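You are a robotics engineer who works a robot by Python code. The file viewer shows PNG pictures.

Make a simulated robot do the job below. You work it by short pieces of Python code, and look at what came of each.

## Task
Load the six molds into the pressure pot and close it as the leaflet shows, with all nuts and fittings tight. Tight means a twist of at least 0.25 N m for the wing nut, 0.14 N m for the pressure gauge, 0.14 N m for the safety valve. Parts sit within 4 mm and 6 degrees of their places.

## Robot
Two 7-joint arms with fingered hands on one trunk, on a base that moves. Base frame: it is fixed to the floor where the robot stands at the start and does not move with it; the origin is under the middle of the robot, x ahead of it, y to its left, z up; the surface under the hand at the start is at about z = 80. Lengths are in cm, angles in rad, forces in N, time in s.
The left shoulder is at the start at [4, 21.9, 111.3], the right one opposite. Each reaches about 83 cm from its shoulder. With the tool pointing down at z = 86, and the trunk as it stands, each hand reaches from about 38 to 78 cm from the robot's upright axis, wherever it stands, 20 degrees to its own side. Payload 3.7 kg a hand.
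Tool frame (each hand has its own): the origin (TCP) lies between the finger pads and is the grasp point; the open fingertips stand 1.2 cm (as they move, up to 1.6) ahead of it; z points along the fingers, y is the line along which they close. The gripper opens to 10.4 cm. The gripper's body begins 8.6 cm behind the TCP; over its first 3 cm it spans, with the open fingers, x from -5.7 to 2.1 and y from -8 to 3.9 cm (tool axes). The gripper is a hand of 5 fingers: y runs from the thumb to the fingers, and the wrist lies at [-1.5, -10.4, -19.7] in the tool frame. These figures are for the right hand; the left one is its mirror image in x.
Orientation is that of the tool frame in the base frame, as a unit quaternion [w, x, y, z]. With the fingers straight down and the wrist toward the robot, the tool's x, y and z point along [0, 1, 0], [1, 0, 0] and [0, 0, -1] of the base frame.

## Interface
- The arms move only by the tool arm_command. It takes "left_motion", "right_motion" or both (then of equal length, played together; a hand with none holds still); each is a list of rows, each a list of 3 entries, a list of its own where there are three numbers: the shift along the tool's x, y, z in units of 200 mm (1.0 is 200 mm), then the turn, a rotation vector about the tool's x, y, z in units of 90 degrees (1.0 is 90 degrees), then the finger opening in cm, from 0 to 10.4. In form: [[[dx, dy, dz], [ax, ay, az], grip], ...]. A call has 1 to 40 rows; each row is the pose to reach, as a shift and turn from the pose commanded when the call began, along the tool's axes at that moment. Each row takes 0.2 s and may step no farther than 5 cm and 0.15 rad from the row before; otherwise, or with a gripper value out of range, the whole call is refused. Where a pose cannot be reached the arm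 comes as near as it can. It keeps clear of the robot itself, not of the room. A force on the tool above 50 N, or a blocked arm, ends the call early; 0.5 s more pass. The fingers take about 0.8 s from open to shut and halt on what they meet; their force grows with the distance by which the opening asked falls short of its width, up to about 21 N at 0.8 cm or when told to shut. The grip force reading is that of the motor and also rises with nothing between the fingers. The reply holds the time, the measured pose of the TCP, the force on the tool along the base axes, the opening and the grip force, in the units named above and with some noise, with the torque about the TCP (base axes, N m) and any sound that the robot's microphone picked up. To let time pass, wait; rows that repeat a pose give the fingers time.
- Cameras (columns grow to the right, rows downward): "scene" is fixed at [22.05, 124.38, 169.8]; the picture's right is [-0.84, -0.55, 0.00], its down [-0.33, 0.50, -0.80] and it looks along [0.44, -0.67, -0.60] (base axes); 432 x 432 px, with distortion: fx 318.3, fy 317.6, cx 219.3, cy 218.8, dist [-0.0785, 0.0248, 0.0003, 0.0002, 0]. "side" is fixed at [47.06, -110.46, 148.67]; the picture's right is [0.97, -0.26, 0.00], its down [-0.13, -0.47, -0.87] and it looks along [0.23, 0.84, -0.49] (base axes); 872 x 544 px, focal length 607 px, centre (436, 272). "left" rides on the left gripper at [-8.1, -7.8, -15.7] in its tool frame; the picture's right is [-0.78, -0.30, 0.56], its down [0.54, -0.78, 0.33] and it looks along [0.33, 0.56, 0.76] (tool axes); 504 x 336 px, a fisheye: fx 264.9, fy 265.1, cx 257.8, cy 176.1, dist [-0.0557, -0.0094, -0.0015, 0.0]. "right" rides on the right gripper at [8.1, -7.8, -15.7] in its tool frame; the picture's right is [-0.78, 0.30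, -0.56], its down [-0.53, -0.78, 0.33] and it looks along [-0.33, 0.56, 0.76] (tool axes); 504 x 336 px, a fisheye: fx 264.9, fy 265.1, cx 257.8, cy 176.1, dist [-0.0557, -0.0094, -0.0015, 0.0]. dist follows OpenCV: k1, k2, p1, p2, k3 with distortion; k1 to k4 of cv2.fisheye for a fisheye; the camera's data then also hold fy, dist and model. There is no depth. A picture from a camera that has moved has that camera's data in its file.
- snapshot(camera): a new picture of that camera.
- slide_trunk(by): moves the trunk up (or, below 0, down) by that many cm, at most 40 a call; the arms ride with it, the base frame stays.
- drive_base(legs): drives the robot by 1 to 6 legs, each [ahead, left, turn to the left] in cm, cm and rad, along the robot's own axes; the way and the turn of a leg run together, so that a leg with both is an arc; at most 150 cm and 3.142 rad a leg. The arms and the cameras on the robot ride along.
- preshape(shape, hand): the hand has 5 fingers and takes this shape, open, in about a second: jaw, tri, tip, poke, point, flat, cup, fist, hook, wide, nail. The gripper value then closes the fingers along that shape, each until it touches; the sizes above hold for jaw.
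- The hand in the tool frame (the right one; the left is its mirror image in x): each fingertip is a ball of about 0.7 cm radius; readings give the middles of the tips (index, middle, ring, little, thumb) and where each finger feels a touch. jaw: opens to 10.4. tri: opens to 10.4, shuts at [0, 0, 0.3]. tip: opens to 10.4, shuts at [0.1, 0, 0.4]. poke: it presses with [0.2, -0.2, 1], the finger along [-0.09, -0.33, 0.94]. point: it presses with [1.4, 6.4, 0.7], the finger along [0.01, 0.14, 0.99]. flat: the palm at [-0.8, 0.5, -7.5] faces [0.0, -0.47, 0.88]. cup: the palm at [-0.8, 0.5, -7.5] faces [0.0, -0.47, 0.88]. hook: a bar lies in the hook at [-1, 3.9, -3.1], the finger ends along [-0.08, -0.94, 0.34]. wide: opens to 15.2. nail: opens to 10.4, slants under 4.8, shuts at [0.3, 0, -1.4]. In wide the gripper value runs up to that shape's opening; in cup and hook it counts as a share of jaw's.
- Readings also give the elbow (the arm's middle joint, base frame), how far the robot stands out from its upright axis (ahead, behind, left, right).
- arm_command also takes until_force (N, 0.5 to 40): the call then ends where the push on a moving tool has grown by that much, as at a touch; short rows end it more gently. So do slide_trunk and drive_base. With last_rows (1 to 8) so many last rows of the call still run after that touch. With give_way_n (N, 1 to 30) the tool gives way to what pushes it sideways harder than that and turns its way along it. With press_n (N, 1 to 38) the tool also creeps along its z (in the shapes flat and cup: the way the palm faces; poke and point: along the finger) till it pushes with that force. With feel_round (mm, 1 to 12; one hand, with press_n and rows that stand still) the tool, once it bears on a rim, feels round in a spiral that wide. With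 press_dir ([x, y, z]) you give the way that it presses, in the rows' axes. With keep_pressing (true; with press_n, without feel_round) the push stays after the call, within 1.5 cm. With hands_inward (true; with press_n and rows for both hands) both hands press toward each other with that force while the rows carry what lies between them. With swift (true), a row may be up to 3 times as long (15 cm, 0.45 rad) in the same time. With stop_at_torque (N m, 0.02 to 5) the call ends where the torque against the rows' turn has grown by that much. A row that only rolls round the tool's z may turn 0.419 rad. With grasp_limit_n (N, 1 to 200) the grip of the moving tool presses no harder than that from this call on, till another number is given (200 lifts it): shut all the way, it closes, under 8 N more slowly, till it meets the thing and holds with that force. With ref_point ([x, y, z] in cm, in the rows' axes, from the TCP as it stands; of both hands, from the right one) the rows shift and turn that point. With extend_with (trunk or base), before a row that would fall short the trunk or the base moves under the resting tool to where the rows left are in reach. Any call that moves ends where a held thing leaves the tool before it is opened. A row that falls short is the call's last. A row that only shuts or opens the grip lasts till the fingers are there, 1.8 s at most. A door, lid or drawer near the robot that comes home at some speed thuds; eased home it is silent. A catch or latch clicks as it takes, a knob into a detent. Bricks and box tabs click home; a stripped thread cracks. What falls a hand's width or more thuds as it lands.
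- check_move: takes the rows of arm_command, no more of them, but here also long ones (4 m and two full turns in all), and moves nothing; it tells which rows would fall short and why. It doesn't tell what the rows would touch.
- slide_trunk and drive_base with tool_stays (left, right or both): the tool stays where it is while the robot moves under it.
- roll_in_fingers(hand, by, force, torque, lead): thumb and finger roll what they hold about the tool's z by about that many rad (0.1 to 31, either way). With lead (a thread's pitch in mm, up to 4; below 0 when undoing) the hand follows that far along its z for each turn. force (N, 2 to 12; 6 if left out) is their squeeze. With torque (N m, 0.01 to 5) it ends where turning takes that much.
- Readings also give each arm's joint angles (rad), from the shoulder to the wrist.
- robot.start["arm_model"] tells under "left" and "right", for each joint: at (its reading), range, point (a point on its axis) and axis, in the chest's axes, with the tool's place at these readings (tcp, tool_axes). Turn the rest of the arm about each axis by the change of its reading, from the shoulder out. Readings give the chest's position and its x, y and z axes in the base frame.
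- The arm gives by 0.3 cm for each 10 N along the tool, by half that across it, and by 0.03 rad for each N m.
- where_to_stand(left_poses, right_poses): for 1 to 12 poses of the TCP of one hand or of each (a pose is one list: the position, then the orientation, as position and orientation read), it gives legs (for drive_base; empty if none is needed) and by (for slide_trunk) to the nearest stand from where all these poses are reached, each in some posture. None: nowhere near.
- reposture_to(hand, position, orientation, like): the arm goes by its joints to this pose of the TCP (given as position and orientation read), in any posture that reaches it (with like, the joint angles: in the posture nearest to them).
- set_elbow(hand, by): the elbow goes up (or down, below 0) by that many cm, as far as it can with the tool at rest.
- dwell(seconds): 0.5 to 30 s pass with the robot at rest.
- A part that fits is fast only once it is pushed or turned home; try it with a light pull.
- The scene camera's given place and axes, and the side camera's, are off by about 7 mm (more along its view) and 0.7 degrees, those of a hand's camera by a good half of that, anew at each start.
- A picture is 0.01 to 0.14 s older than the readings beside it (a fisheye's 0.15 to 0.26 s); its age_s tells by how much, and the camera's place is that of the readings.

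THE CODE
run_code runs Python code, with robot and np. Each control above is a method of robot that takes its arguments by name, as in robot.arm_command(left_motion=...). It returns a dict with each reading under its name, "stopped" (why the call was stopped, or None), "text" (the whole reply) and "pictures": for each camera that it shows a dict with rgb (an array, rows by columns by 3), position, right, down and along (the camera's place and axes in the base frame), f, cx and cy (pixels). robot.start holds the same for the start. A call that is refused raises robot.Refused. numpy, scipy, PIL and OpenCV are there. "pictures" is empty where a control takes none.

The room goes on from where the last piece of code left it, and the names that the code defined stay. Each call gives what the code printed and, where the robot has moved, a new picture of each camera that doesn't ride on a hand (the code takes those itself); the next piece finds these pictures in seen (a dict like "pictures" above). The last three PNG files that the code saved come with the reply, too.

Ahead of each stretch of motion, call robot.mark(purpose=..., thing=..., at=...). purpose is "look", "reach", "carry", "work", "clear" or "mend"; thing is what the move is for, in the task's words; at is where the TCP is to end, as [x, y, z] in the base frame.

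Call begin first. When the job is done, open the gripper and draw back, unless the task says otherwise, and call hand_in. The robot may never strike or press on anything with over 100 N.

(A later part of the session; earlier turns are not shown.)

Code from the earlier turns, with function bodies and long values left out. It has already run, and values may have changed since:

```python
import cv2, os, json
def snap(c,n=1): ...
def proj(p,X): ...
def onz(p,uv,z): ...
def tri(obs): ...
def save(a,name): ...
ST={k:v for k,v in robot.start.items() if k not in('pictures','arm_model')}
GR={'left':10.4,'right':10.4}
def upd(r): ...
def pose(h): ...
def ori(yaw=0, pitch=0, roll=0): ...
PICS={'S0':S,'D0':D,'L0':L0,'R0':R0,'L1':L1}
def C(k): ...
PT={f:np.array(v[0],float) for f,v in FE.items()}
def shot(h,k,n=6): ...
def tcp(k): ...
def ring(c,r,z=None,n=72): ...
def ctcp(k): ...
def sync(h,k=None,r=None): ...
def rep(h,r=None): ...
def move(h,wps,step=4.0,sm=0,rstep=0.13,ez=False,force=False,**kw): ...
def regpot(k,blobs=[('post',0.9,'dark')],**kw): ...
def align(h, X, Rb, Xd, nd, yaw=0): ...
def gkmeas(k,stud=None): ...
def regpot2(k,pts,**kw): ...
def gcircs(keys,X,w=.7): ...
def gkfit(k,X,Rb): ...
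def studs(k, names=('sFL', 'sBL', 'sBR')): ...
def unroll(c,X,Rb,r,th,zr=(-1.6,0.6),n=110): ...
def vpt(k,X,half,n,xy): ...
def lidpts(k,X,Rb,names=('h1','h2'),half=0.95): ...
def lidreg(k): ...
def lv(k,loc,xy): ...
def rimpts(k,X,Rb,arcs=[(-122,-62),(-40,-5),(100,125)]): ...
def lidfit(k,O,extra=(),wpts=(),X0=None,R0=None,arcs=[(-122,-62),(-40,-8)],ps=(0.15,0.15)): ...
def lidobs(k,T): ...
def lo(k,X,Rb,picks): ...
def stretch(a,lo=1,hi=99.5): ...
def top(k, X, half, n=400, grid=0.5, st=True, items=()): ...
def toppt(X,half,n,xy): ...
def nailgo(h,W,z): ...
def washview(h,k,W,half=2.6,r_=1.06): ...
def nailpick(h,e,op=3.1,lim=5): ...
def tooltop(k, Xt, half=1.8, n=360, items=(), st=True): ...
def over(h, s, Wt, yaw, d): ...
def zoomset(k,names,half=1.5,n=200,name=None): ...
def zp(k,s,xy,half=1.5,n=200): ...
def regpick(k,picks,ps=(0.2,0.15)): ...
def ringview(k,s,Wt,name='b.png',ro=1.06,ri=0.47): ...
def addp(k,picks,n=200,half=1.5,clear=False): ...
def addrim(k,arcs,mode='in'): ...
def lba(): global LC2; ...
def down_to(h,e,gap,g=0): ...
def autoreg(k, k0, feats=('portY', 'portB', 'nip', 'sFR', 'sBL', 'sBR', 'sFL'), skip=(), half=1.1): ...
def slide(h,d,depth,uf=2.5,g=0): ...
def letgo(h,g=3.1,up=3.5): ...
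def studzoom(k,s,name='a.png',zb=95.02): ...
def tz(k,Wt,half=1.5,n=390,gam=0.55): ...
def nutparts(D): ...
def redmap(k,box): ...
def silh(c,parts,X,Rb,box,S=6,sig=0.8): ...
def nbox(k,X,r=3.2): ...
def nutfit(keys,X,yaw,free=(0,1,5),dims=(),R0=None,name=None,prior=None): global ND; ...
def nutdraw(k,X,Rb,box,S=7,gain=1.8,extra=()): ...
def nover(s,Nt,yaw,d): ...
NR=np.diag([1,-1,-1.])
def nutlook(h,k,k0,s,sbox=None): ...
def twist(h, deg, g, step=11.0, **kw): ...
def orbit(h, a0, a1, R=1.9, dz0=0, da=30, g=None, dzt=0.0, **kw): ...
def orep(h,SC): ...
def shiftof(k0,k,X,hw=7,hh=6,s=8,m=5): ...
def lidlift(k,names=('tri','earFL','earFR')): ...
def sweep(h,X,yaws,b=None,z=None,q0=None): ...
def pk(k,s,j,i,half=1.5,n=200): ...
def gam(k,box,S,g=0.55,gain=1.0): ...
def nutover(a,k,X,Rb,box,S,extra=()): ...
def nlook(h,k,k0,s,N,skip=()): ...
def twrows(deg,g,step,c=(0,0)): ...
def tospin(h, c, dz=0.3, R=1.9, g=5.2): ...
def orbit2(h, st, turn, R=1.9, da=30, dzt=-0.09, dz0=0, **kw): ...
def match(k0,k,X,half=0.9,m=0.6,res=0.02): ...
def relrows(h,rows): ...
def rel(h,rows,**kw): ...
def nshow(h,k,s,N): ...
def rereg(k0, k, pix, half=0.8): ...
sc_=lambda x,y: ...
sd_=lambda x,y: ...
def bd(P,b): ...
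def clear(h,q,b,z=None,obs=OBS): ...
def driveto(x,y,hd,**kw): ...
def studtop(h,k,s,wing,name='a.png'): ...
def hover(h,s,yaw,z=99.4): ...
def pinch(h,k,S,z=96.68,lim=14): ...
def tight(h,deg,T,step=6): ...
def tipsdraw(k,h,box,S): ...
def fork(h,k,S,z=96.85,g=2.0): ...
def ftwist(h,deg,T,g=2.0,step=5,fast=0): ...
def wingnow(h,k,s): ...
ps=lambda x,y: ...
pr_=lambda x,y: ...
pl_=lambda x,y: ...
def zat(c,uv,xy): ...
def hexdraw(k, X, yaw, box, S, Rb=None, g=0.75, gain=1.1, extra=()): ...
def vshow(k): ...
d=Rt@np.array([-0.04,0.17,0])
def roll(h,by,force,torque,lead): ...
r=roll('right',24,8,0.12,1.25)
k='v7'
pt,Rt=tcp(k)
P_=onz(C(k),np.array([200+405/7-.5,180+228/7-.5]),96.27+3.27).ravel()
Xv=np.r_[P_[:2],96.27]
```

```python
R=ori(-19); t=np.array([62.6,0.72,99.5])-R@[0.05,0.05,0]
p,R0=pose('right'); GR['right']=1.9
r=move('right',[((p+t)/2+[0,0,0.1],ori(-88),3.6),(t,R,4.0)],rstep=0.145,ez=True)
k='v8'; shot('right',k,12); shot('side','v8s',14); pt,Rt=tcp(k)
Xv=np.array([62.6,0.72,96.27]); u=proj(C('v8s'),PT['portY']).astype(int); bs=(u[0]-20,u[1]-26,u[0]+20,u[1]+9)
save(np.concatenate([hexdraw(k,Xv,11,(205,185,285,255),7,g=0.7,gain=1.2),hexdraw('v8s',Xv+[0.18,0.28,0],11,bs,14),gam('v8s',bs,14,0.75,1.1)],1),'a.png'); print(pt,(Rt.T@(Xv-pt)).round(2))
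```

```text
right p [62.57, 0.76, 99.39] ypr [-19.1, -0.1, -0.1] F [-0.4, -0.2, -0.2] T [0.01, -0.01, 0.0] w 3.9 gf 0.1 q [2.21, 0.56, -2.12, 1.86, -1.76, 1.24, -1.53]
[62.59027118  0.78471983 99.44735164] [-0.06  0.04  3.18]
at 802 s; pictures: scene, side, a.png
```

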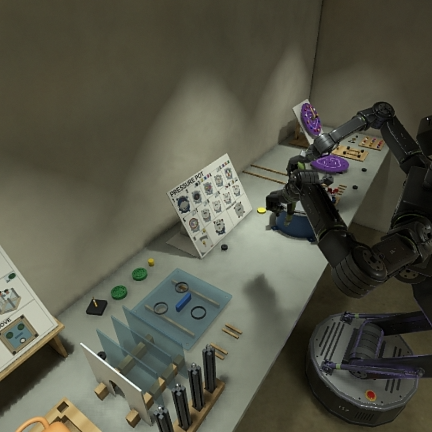

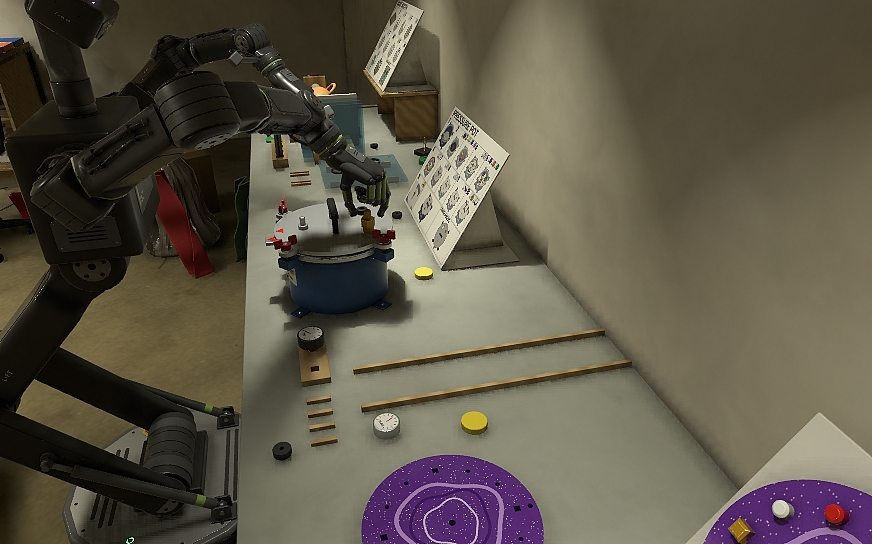

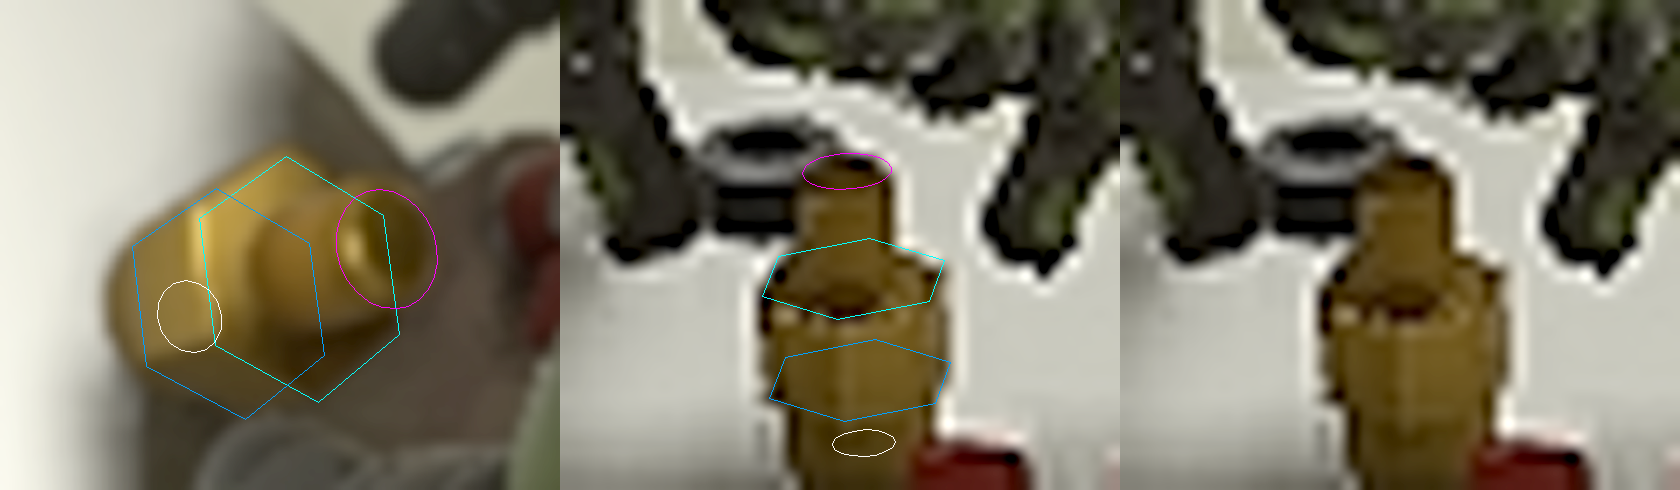

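```python
r=rel('right',[([0,0,-d],0,4.0) for d in (0.6,1.2,1.7,2.0,2.0)],until_force=4)
r=rel('right',[([0,0,0],0,1.2)]*2,grasp_limit_n=14); print(ST['right_fingertips'])
assert ST['right_grip_width']>2.1 and abs(ST['right_contact_force'][2])<6
shot('right','v9',8)
assert 'every row' in robot.check_move(right_motion=twrows(110,1.2,8,(0.04,0.05)))['text']
r=twist('right',110,1.2,step=4,ref_point=[0.04,0.05,0],stop_at_torque=0.21); print(r['stopped'],ST['right_fingertips'])
shot('right','v10',8)
save(np.concatenate([gam(k,(205,175,295,255),7,0.7,1.3) for k in ('v9','v10')],1),'a.png')
```

```text
right p [62.43, 0.8, 97.39] ypr [-19.1, -0.1, -0.1] F [-0.9, -0.2, 0.4] T [-0.02, -0.01, 0.0] w 3.9 gf 0.0 q [2.18, 0.56, -2.14, 1.88, -1.81, 1.23, -1.48]
right p [62.47, 0.66, 97.23] ypr [-19.2, -0.2, -0.1] F [1.3, -1.7, -0.6] T [-0.03, 0.01, -0.02] w 2.58 gf 13.9 q [2.18, 0.56, -2.14, 1.88, -1.82, 1.23, -1.48]
      {'right_mean force': [0.4, -0.89, -0.02], 'right_touch': [[0.2, 1.6, 0.41], None, None, None, [0.1, -1.3, 0.18]]}
[[0.1, 1.98, 0.42], [-0.75, -0.38, -5.45], [-2.58, -0.74, -6.24], [-3.56, -0.7, -6.8], [-0.04, -1.89, 0.2]]
right p [62.56, 0.84, 97.26] ypr [-42.7, -0.2, 0.0] F [1.3, 0.2, -0.5] T [0.04, 0.01, 0.21] w 2.45 gf 14.5 q [2.17, 0.41, -2.14, 1.76, -1.68, 1.43, -1.14]
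     stopped in row 7 (right hand): the torque grew by the amount asked; the commanded pose is now the measured one {'right_touch': [[0.07, 1.54, 0.38], None, None, None, [-0.08, -1.42, 0.21]]}
turned 23.6 dz 0.03
stopped in row 7 (right hand): the torque grew by the amount asked; the commanded pose is now the measured one [[0.01, 1.89, 0.4], [-0.81, -0.21, -5.83], [-2.51, -0.54, -6.49], [-3.69, -0.53, -6.93], [-0.22, -1.92, 0.25]]
at 807 s; pictures: scene, side, a.png
```

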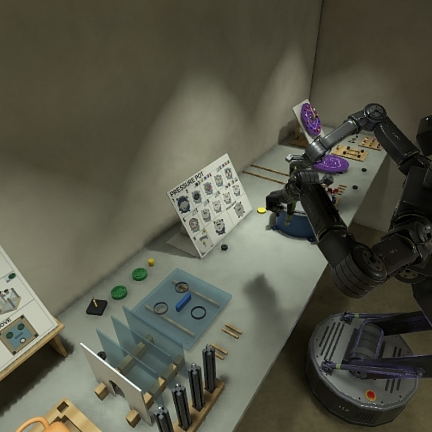

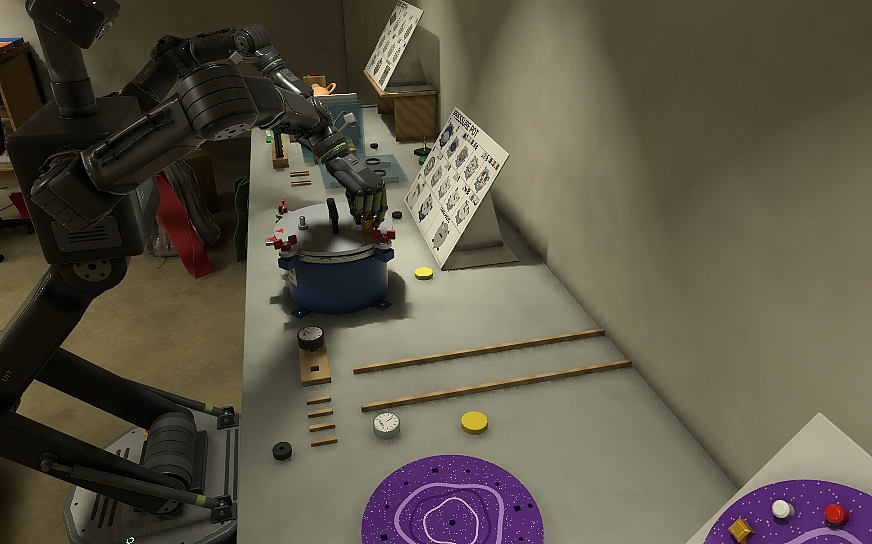

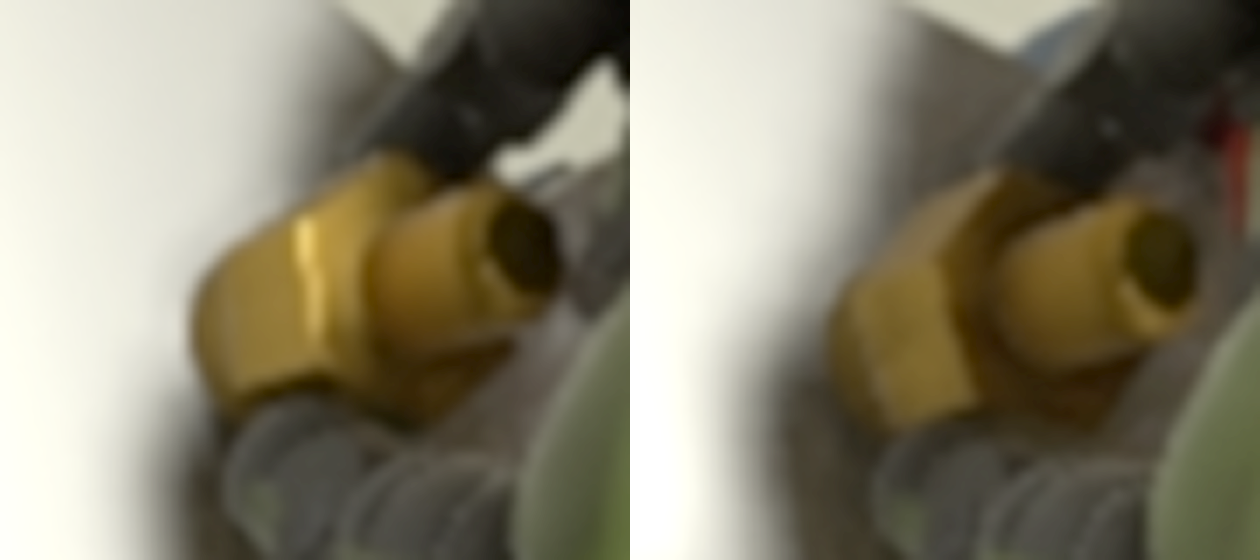

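```python
robot.mark(purpose='clear',thing='safety valve',at=[62.5,0.8,101.6])
r=rel('right',[([0,0,0.1],2,4.0),([0,0,1.2],3,4.0),([0,0,2.8],4,4.0),([0,0,4.4],6,4.0)])
R=ori(-25); t=np.array([48.42,-16.85,87.6])-R@np.r_[0.03,0,0]
robot.mark(purpose='reach',thing='pressure gauge',at=[48.42,-16.85,83.9])
r=move('right',[([58,-8,103],ori(-32),5.0),([51,-15.5,99],R,6.4),(t+[0.3,0,3.5],R,6.4),(t,R,6.4,1.8)],sm=1,ez=True)
shot('right','g1',12); shot('side','g1s',14)
def gdraw(k,X,box,S,Rb=np.eye(3),g=0.75,gain=1.1,extra=()):
    # X: middle of the dial
    a=gam(k,box,S,g,gain); c=C(k); b=np.array(box)
    def poly(P,col): cv2.polylines(a,[np.round((proj(c,X+P@Rb.T)-b[:2]+0.5)*S-0.5).astype(np.int32)],True,col,1)
    rg=lambda r_,z,n:np.c_[r_*np.cos(np.arange(n)*2*np.pi/n),r_*np.sin(np.arange(n)*2*np.pi/n),np.full(n,z)]
    poly(rg(GRAD,0,48),(0,255,255)); poly(rg(GRAD,-2.0,48),(0,160,255)); poly(rg(0.08,0,8),(255,0,255)); poly(rg(0.8,-3.48,16),(255,0,255)); poly(rg(0.4,-4.38,16),(255,255,255))
    for P,col in extra:
        for q in (proj(c,np.array(P,float).reshape(-1,3))-b[:2]+0.5)*S-0.5: cv2.circle(a,tuple(np.round(q).astype(int).tolist()),1,col,-1)
    return a
GRAD=2.39; G1=np.array([48.42,-16.85,84.5])
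u=proj(C('g1'),G1).astype(int); box=(u[0]-50,u[1]-45,u[0]+45,u[1]+45)
save(np.concatenate([gdraw('g1',G1,box,7),gdraw('g1s',G1,(290,320,335,365),14)],1),'a.png'); save(PICS['g1']['rgb'],'b.png')
```

```text
right p [62.43, 0.86, 101.85] ypr [-37.1, -0.0, 0.2] F [-0.6, 0.5, -0.4] T [0.0, 0.01, -0.03] w 4.02 gf 0.0 q [2.24, 0.45, -2.09, 1.76, -1.65, 1.44, -1.3]
right p [48.56, -16.69, 87.64] ypr [-24.8, -0.1, -0.0] F [-0.3, -0.1, -0.1] T [-0.04, -0.04, 0.0] w 6.2 gf 0.2 q [1.96, 1.4, -2.15, 2.41, -2.32, 1.35, -1.57]
at 812 s; pictures: scene, side, a.png, b.png
```

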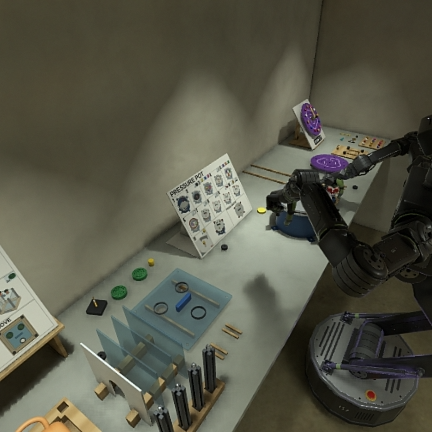

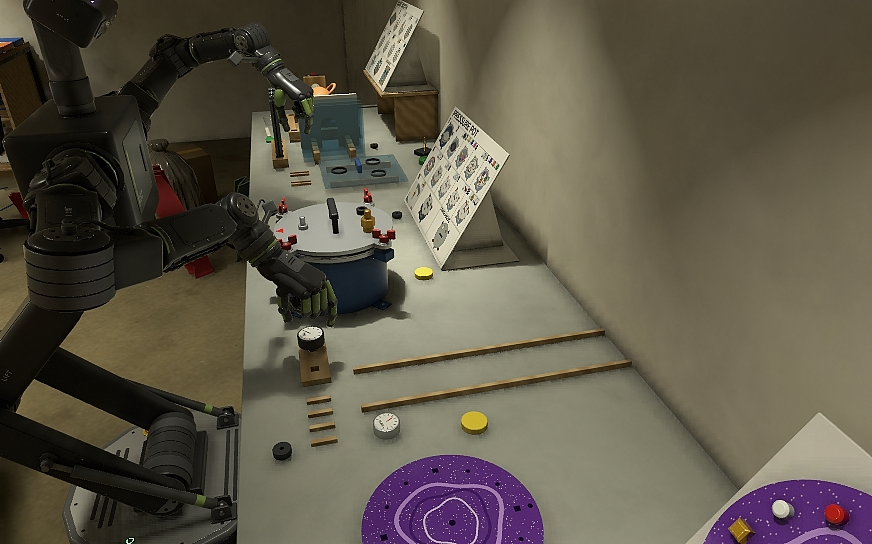

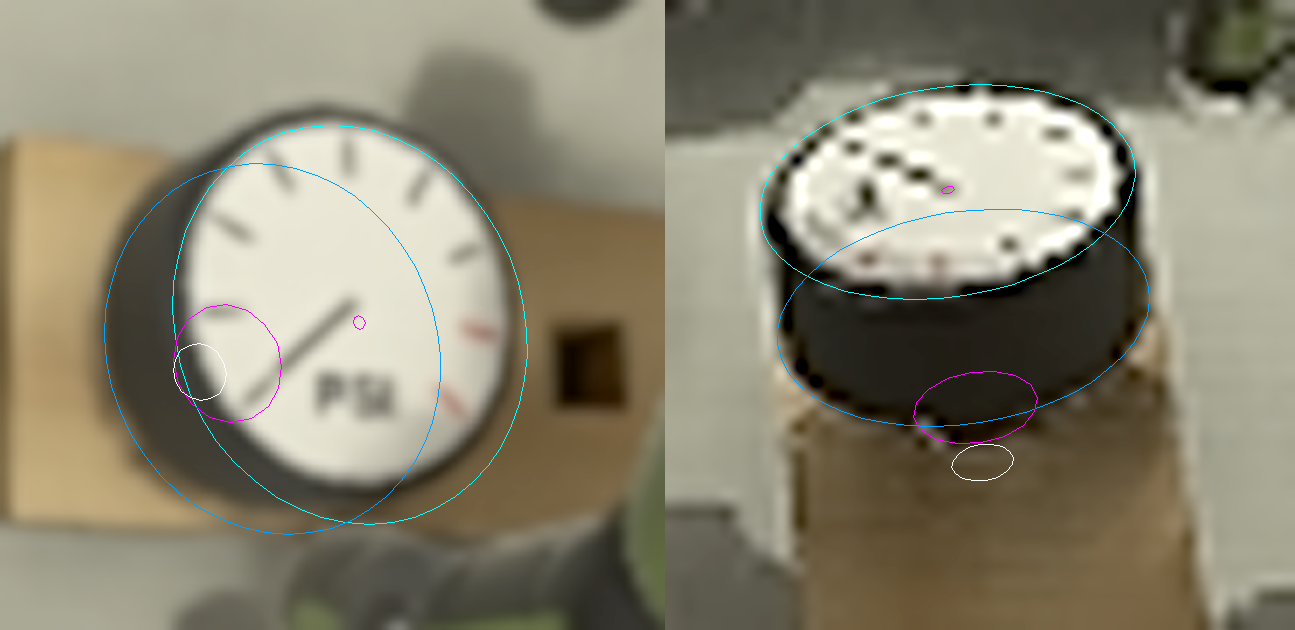

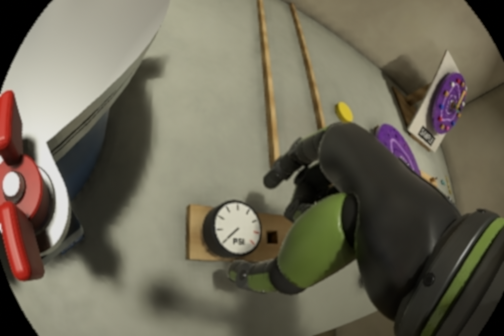

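```python
G2=onz(C('g1'),proj(C('g1'),G1)+np.array([-6,-20])/7,84.5).ravel(); pt,Rt=tcp('g1'); print(G2.round(2))
e=G2-(pt+ori(5)@[0.04,0.03,0]); e[2]=0; D=(pt[2]+pose('right')[0][2])/2-83.95; print(e.round(2),D)
rows=[([e[0]*.4,e[1]*.4,-0.2],7.5,6.4),([e[0]*.8,e[1]*.8,-0.5],15,6.4),([e[0],e[1],-1.0],22.5,6.4),([e[0],e[1],-1.6],30,6.4)]+[([e[0],e[1],-d],30,6.4) for d in (D-1.4,D-0.8,D-0.35,D,D)]
r=rel('right',rows,until_force=3)
assert not r['stopped']
shot('right','g2',10); shot('side','g2s',10)
pt,Rt=tcp('g2'); GD=np.array([0.04,0.03,-0.55]); box=(215,150,325,260)
save(np.concatenate([gdraw('g2',pt+Rt@GD,box,6),gdraw('g2s',G1,(285,315,340,370),12)],1),'a.png'); print(pt,ST['right_fingertips'])
```

```text
[ 48.66 -16.78  84.5 ]
[-0.03 -0.1   0.  ] 3.662362561244251
right p [48.39, -17.17, 83.89] ypr [5.2, -0.3, -0.1] F [-0.2, -0.5, -0.8] T [-0.01, -0.03, 0.0] w 6.2 gf 0.1 q [1.87, 1.56, -2.17, 2.3, -2.27, 0.88, -2.25]
[ 48.33904544 -17.06736522  83.89371864] [[0.05, 3.87, 0.37], [-0.73, -0.36, -4.74], [-2.53, -0.68, -5.49], [-3.65, -0.71, -6.23], [0.01, -3.97, 0.27]]
at 814 s; pictures: scene, side, a.png
```

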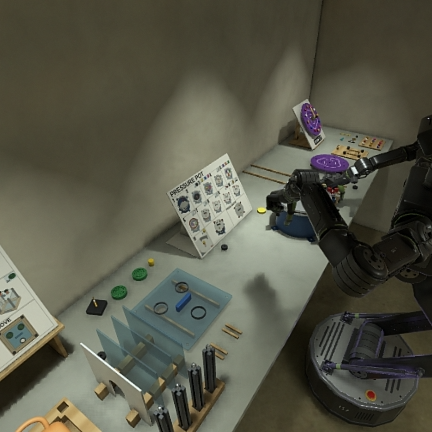

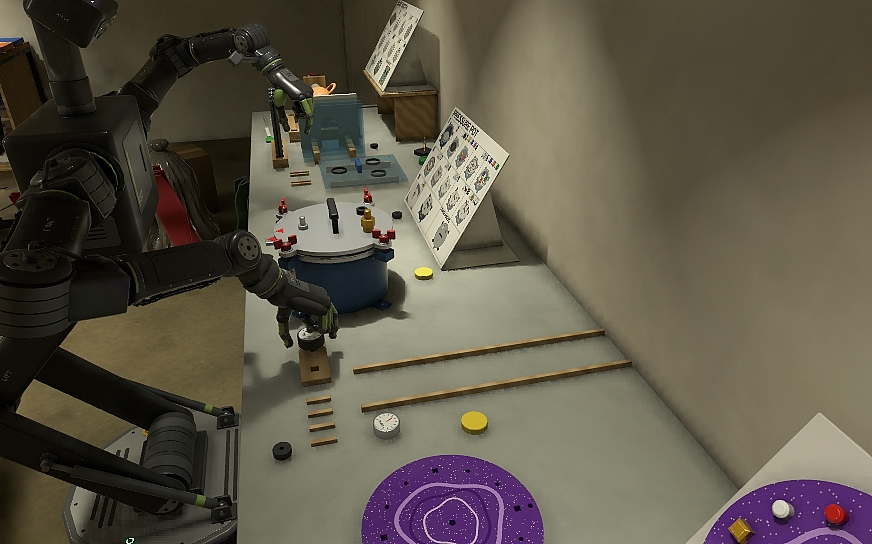

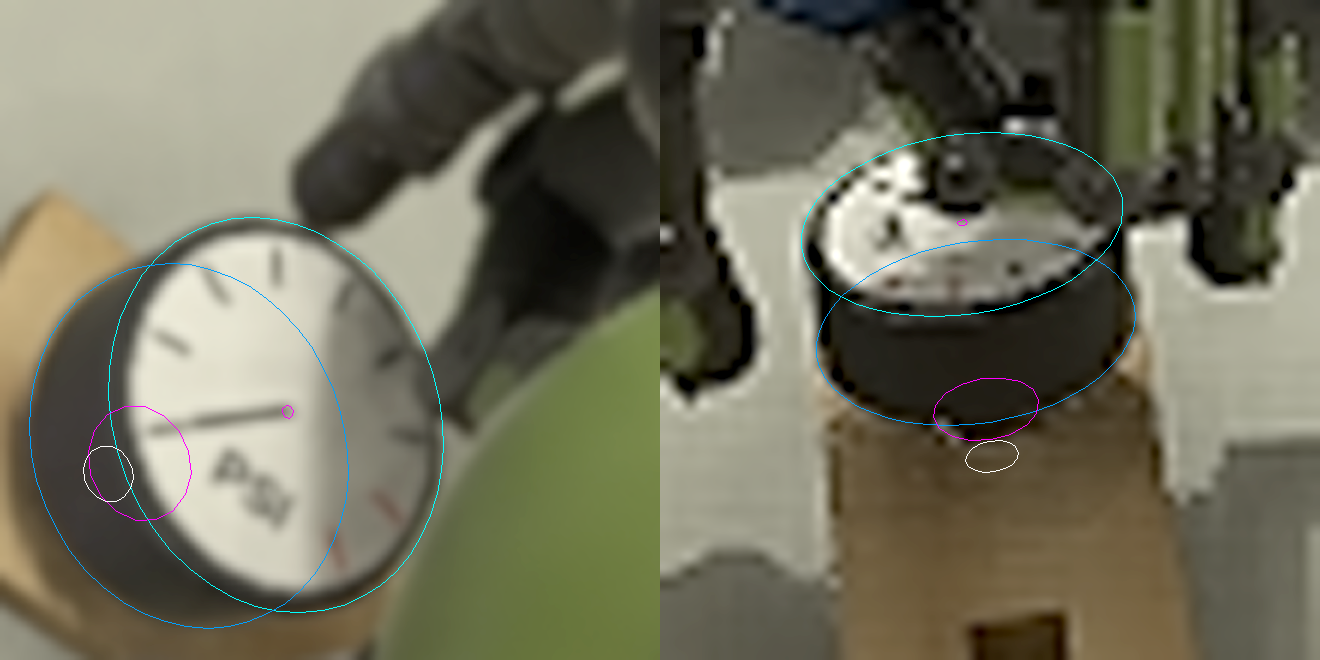

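```python
r=rel('right',[([0,0,0],0,3.4)]*2,grasp_limit_n=10); print(ST['right_fingertips'])
assert ST['right_grip_width']>4.2
R=ori(38); PB=np.array([62.8,9.72,96.22]); t=PB+[0,0,1.5+4.38]-R@GD
robot.mark(purpose='carry',thing='pressure gauge',at=t.tolist())
r=rel('right',[([0,0,z],0,3.4) for z in (0.3,0.7,1.2,1.8,2.5)],until_force=6)
assert not r['stopped']
p,R0=pose('right')
r=move('right',[(p+[0.5,0,7],None,None),([53,-14,104],ori(10),None),([60,1,106],ori(28),None),(t+[0,-0.6,2.2],R,None),(t,R,None,1.2)],sm=1,ez=True)
shot('right','g3',14); shot('side','g3s',16)
save(PICS['g3']['rgb'],'c.png')
def gshow(k,GD,Rb=None):
    pt,Rt=ctcp(k); B=pt+Rt@GD; print('dial',B.round(2),ST['right_fingertips'][0],ST['right_fingertips'][4]); Rb=Rt@NR if Rb is None else Rb
    ex=[(ring(PT['portB']+[0.1,0,0],0.5,n=16),(0,255,0)),(ring(PT['portB']+[0.1,0,0],1.1,n=24),(0,255,0))]
    u=proj(C(k+'s'),PT['portB']).astype(int); bs=(u[0]-22,u[1]-36,u[0]+22,u[1]+11)
    save(np.concatenate([gdraw(k,B,(205,150,325,260),6,Rb,extra=ex),gdraw(k+'s',B,bs,14,Rb,extra=ex)[:660,:]if False else cv2.resize(gdraw(k+'s',B,bs,14,Rb,extra=ex),(616,660)),cv2.resize(gam(k+'s',bs,14,0.7,1.1),(616,660))],1),'a.png'); return B
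gshow('g3',GD)
zoomset('g3',['nip','sFL','sBL','portB','portY','sBR','sFR'],name='b.png')
```

```text
right p [48.42, -17.17, 83.91] ypr [5.2, -0.2, -0.1] F [0.6, 0.7, 0.6] T [-0.01, 0.04, 0.03] w 4.06 gf 10.0 q [1.88, 1.56, -2.17, 2.3, -2.27, 0.88, -2.25]
      {'right_mean force': [0.13, -0.2, 0.0], 'right_touch': [[0.1, 2.21, 0.36], None, None, None, [0.0, -2.57, 0.38]]}
[[0.04, 2.7, 0.35], [-0.8, -0.36, -5.51], [-2.53, -0.66, -6.26], [-3.56, -0.7, -6.89], [0.03, -2.96, 0.31]]
Traceback (most recent call last):
  File "code307", line 2, in <module>
    assert ST['right_grip_width']>4.2
           ^^^^^^^^^^^^^^^^^^^^^^^^^^
AssertionError
at 816 s; pictures: scene, side
```

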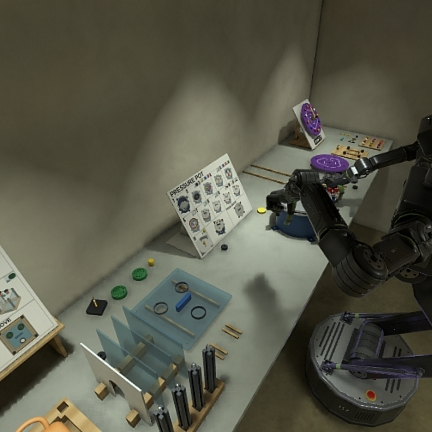

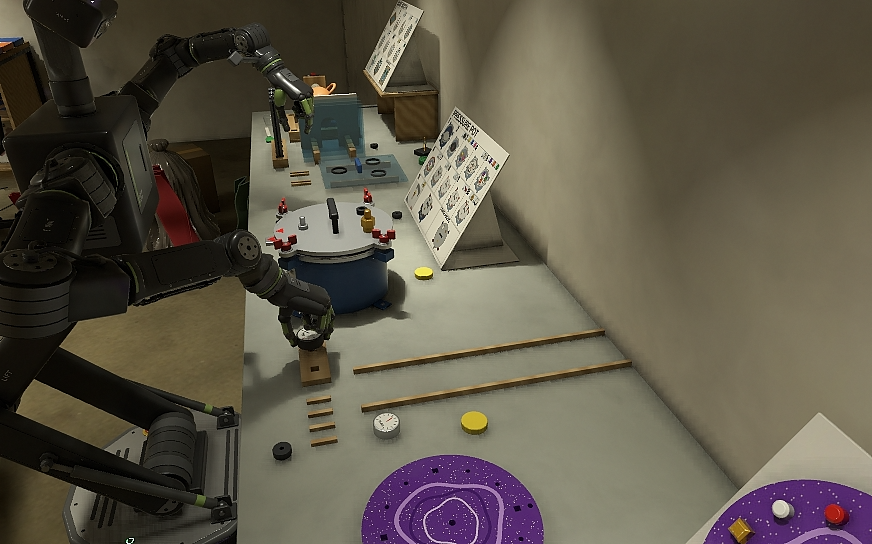

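```python
import inspect
print(pose('right'),GR,GD)
```

```text
(array([ 48.42024816, -17.17275833,  83.9145012 ]), array([[-0.09082606,  0.99586048, -0.00353958],
       [ 0.99586579,  0.0908204 , -0.00172695],
       [-0.00139833, -0.00368179, -0.99999224]])) {'left': 4.0, 'right': 3.4} [ 0.04  0.03 -0.55]
at 816 s; pictures: none, as the robot has not moved
```

```python
p,R=pose('right')
shot('right','g5'); 
X=p+R@GD
a=gdraw('g5',X,(150,60,400,290),4)
save(a,'g5.png')
print(X, ST['right_fingertips'] if 'right_fingertips' in ST else [k for k in ST])
s=snap('side',4); PICS['s_g5']=s
print(proj(s,X[None]))
save(s['rgb'] if s['rgb'].dtype==np.uint8 else np.clip(s['rgb'],0,255).astype(np.uint8),'s.png')
```

```text
[ 48.4484377  -17.12924926  84.46433055] [[0.04, 2.7, 0.35], [-0.8, -0.36, -5.51], [-2.53, -0.66, -6.26], [-3.56, -0.7, -6.89], [0.03, -2.96, 0.31]]
[[309.02238822 334.72593169]]
at 816 s; pictures: g5.png, s.png
```

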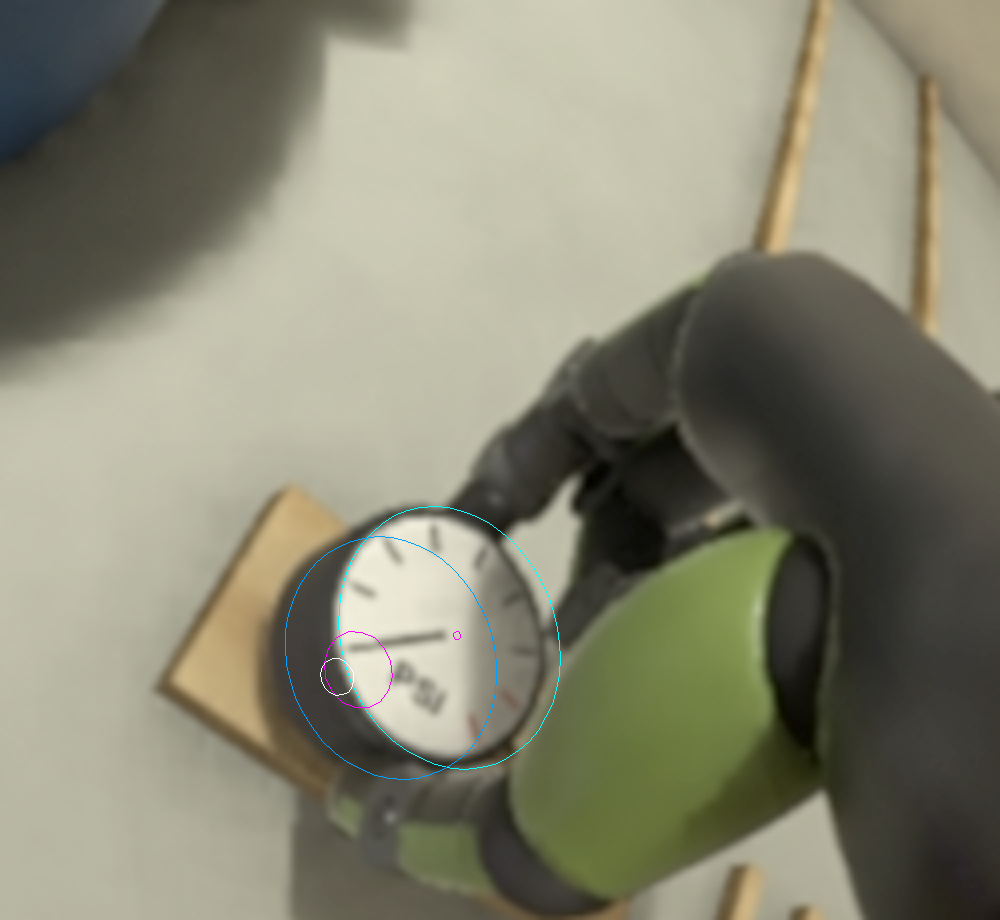

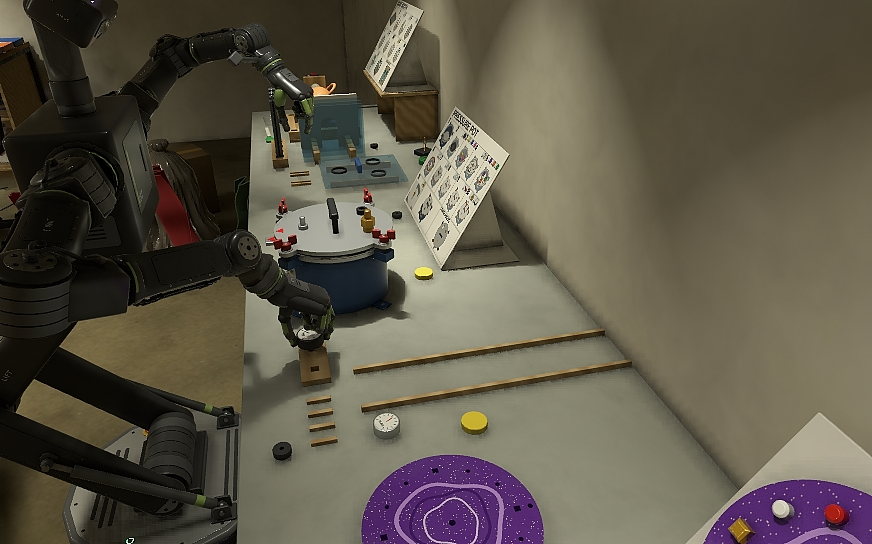

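```python
PB=np.array([62.8,9.72,96.22])
GD=np.array([-0.12,-0.05,-0.55])
Rt=ori(38); t=PB+[0,0,1.5+4.38]-Rt@GD
robot.mark(purpose='carry',thing='pressure gauge',at=(t-[0,0,1.5]).round(1).tolist())
r=rel('right',[((0,0,z),0,3.4) for z in (0.3,0.8,1.5,2.5)],until_force=6)
print(r['stopped'],ST['right_opening'] if 'right_opening' in ST else '')
shot('right','g6'); p,R=pose('right'); save(gdraw('g6',p+R@GD,(150,60,400,290),4),'g6.png')
```

```text
right p [48.4, -17.08, 86.32] ypr [5.2, -0.2, -0.1] F [-0.5, -0.5, -1.3] T [-0.02, 0.03, -0.02] w 4.06 gf 10.3 q [1.91, 1.58, -2.11, 2.33, -2.18, 0.95, -2.3]
      {'right_touch': [[0.07, 2.19, 0.38], None, None, None, [-0.08, -2.62, 0.3]]}
None
at 818 s; pictures: scene, side, g6.png
```

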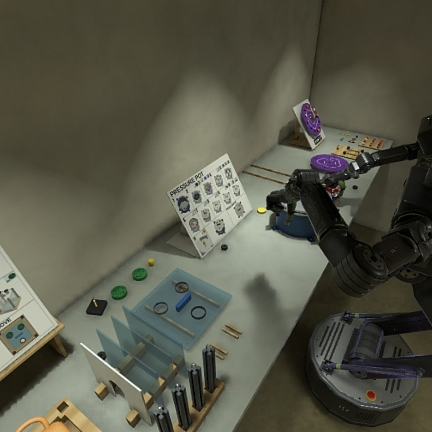

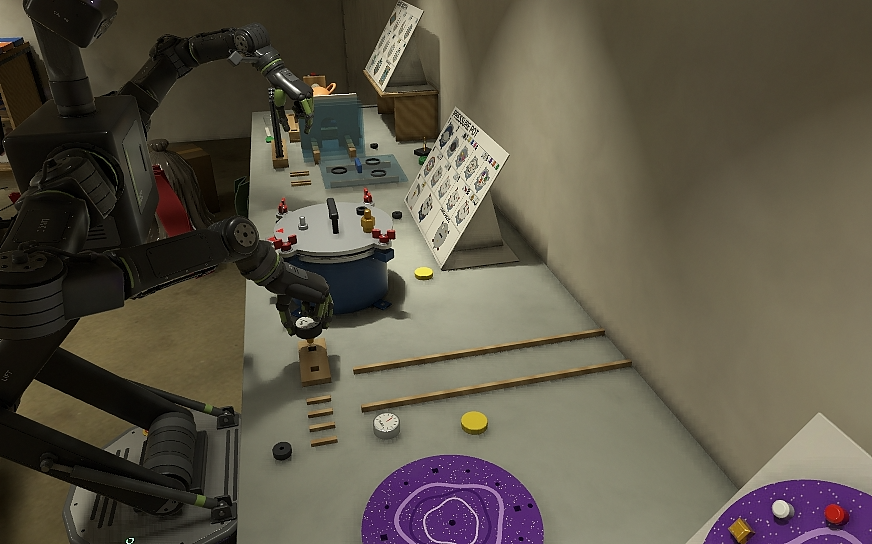

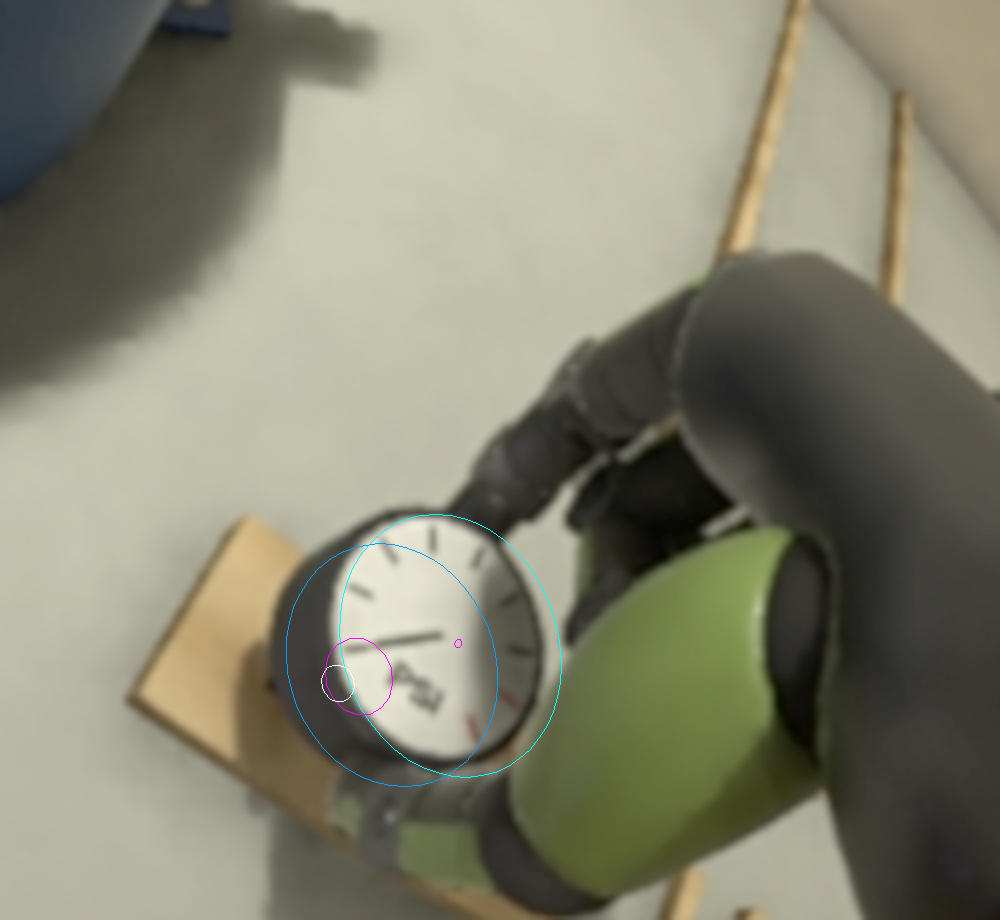

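```python
p,R=pose('right')
GD=np.array([0.05,-0.12,-0.3])
t=PB+[0,0,1.7+4.38]-Rt@GD
print(t)
r=move('right',[(p+[0.3,0,6],ori(5),3.4),((52.5,-14.5,104),ori(10),3.4),((60,1,107),ori(28),3.4),(t+[0,0,2.5],Rt,3.4),(t,Rt,3.4,1.5)],step=4,sm=2,ez=True)
shot('right','g7'); p,R=pose('right'); 
save(gdraw('g7',p+R@GD,(150,60,400,290),4,extra=[(PB,(0,255,0))]),'g7.png')
PICS['s_g7']=snap('side',8); PICS['s_g7']['st']=dict(ST)
u=proj(PICS['s_g7'],(p+R@GD)[None])[0]; print(u)
box=(int(u[0])-30,int(u[1])-25,int(u[0])+30,int(u[1])+35)
save(gdraw('s_g7',p+R@GD,box,14,extra=[(PB,(0,255,0))]),'s_g7.png')
```

```text
[ 62.92534436   9.75447884 102.        ]
right p [63.07, 9.86, 102.19] ypr [37.6, 0.1, -0.0] F [0.7, -0.5, -0.9] T [0.01, 0.02, 0.01] w 4.08 gf 10.0 q [1.96, 0.6, -1.74, 1.69, -1.53, 1.0, -2.66]
      {'right_touch': [[0.09, 2.19, 0.42], None, None, None, [0.01, -2.54, 0.29]]}
[359.12242317 181.64842549]
at 822 s; pictures: scene, side, g7.png, s_g7.png
```

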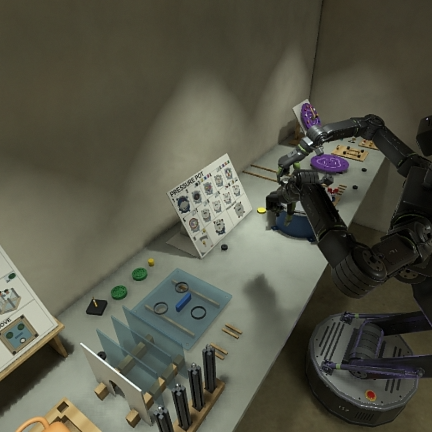

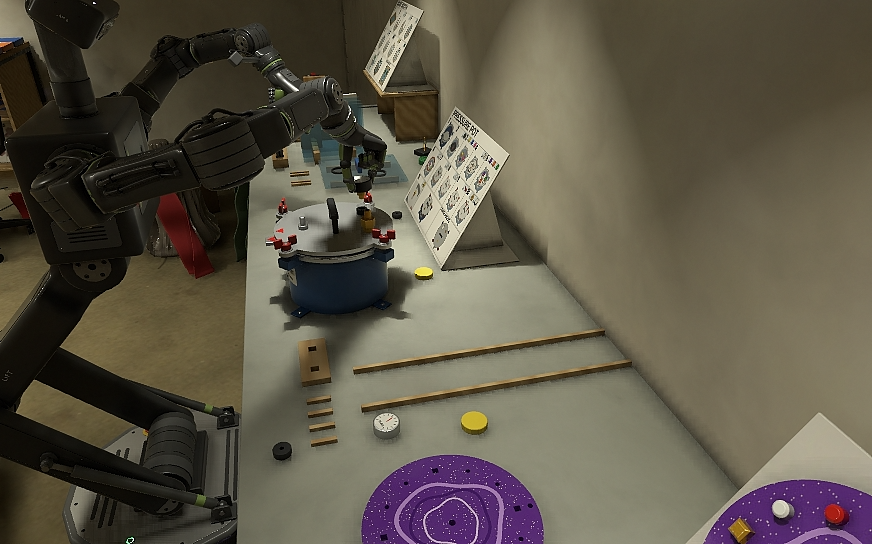

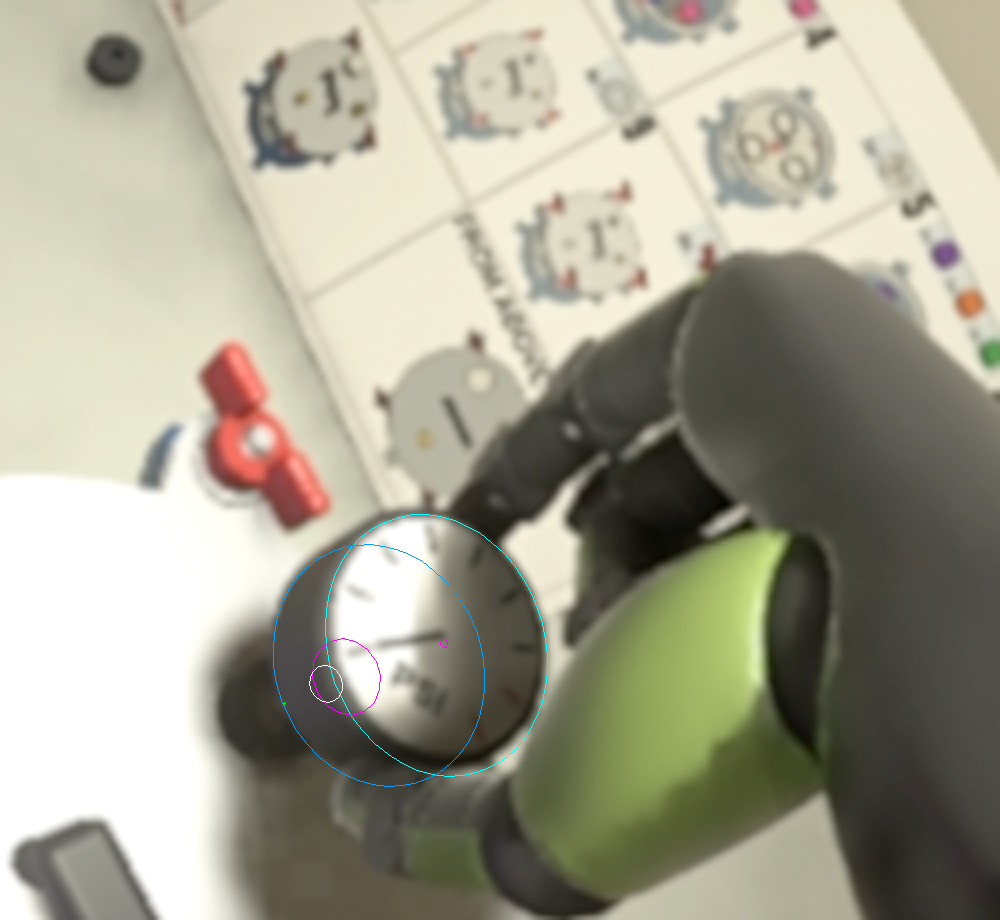

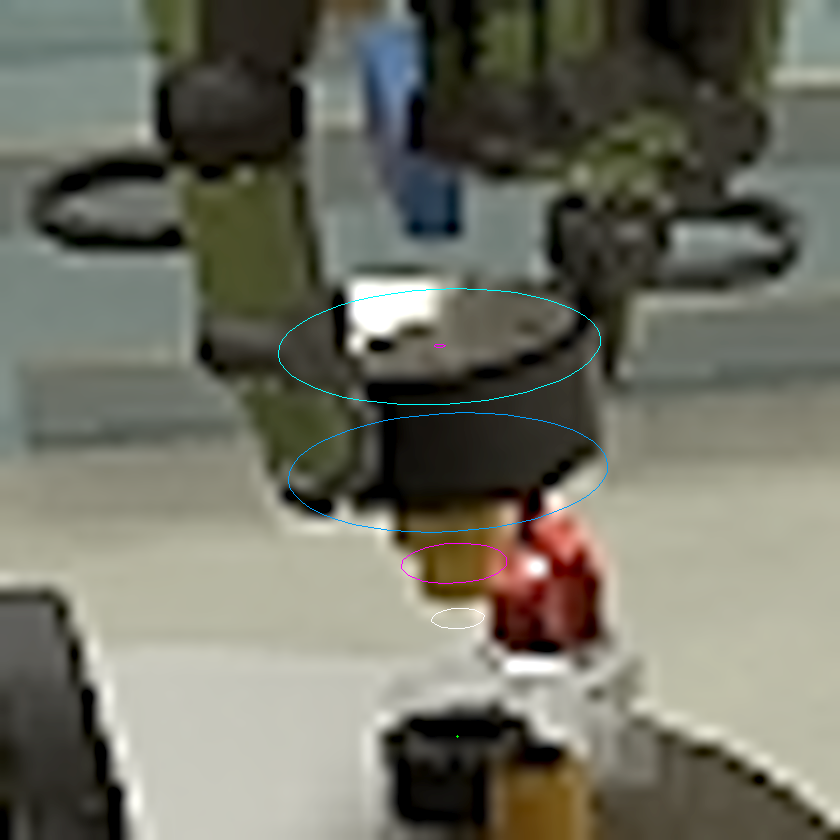

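```python
c=C('g7'); cs=C('s_g7')
uh=np.array([441/4+150-0.5,636/4+60-0.5]); us=np.array([box[0]+436/14-0.5,box[1]+325/14-0.5])
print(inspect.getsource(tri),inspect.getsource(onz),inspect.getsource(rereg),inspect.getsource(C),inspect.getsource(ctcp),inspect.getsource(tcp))
for z in (102.4,102.6,102.8,103): 
    X=onz(c,uh,z); print(z,X.round(2),(R.T@(X-p)).round(2),proj(cs,X[None]).round(1),us.round(1))
save(gam('g7',(190,200,260,270),14,0.5,1.3),'a.png')
zoomset('g7',['sBL','portB'],half=2.5,n=400,name='b.png')
```

```text
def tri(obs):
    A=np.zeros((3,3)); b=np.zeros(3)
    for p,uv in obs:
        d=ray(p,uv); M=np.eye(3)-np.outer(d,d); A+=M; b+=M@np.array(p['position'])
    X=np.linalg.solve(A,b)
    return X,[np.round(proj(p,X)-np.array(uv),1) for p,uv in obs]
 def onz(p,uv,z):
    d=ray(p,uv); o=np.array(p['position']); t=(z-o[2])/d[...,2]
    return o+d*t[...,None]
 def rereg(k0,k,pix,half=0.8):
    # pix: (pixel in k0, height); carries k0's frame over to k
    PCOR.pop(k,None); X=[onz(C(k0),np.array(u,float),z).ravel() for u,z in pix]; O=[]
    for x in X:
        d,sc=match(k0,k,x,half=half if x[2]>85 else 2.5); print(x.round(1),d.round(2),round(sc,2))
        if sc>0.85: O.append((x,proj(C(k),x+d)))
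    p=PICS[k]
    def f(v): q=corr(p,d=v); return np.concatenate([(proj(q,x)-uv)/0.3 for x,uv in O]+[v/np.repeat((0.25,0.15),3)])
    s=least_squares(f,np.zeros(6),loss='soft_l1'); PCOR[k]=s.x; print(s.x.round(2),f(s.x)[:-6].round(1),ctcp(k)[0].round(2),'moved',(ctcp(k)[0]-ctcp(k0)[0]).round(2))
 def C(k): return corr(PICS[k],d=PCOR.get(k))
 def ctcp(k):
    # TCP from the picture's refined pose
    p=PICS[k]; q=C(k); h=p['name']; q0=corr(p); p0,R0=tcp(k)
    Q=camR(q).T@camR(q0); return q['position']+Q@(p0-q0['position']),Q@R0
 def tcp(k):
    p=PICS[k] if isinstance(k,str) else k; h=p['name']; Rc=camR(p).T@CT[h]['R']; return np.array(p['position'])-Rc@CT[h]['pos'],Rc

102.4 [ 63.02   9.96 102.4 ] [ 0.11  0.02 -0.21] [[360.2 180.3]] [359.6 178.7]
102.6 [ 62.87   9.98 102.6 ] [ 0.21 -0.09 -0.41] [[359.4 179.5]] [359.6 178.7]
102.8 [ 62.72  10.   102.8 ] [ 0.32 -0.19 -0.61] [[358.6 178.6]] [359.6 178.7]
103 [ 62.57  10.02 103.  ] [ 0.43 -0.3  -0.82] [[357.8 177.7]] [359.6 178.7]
at 822 s; pictures: a.png, b.png
```

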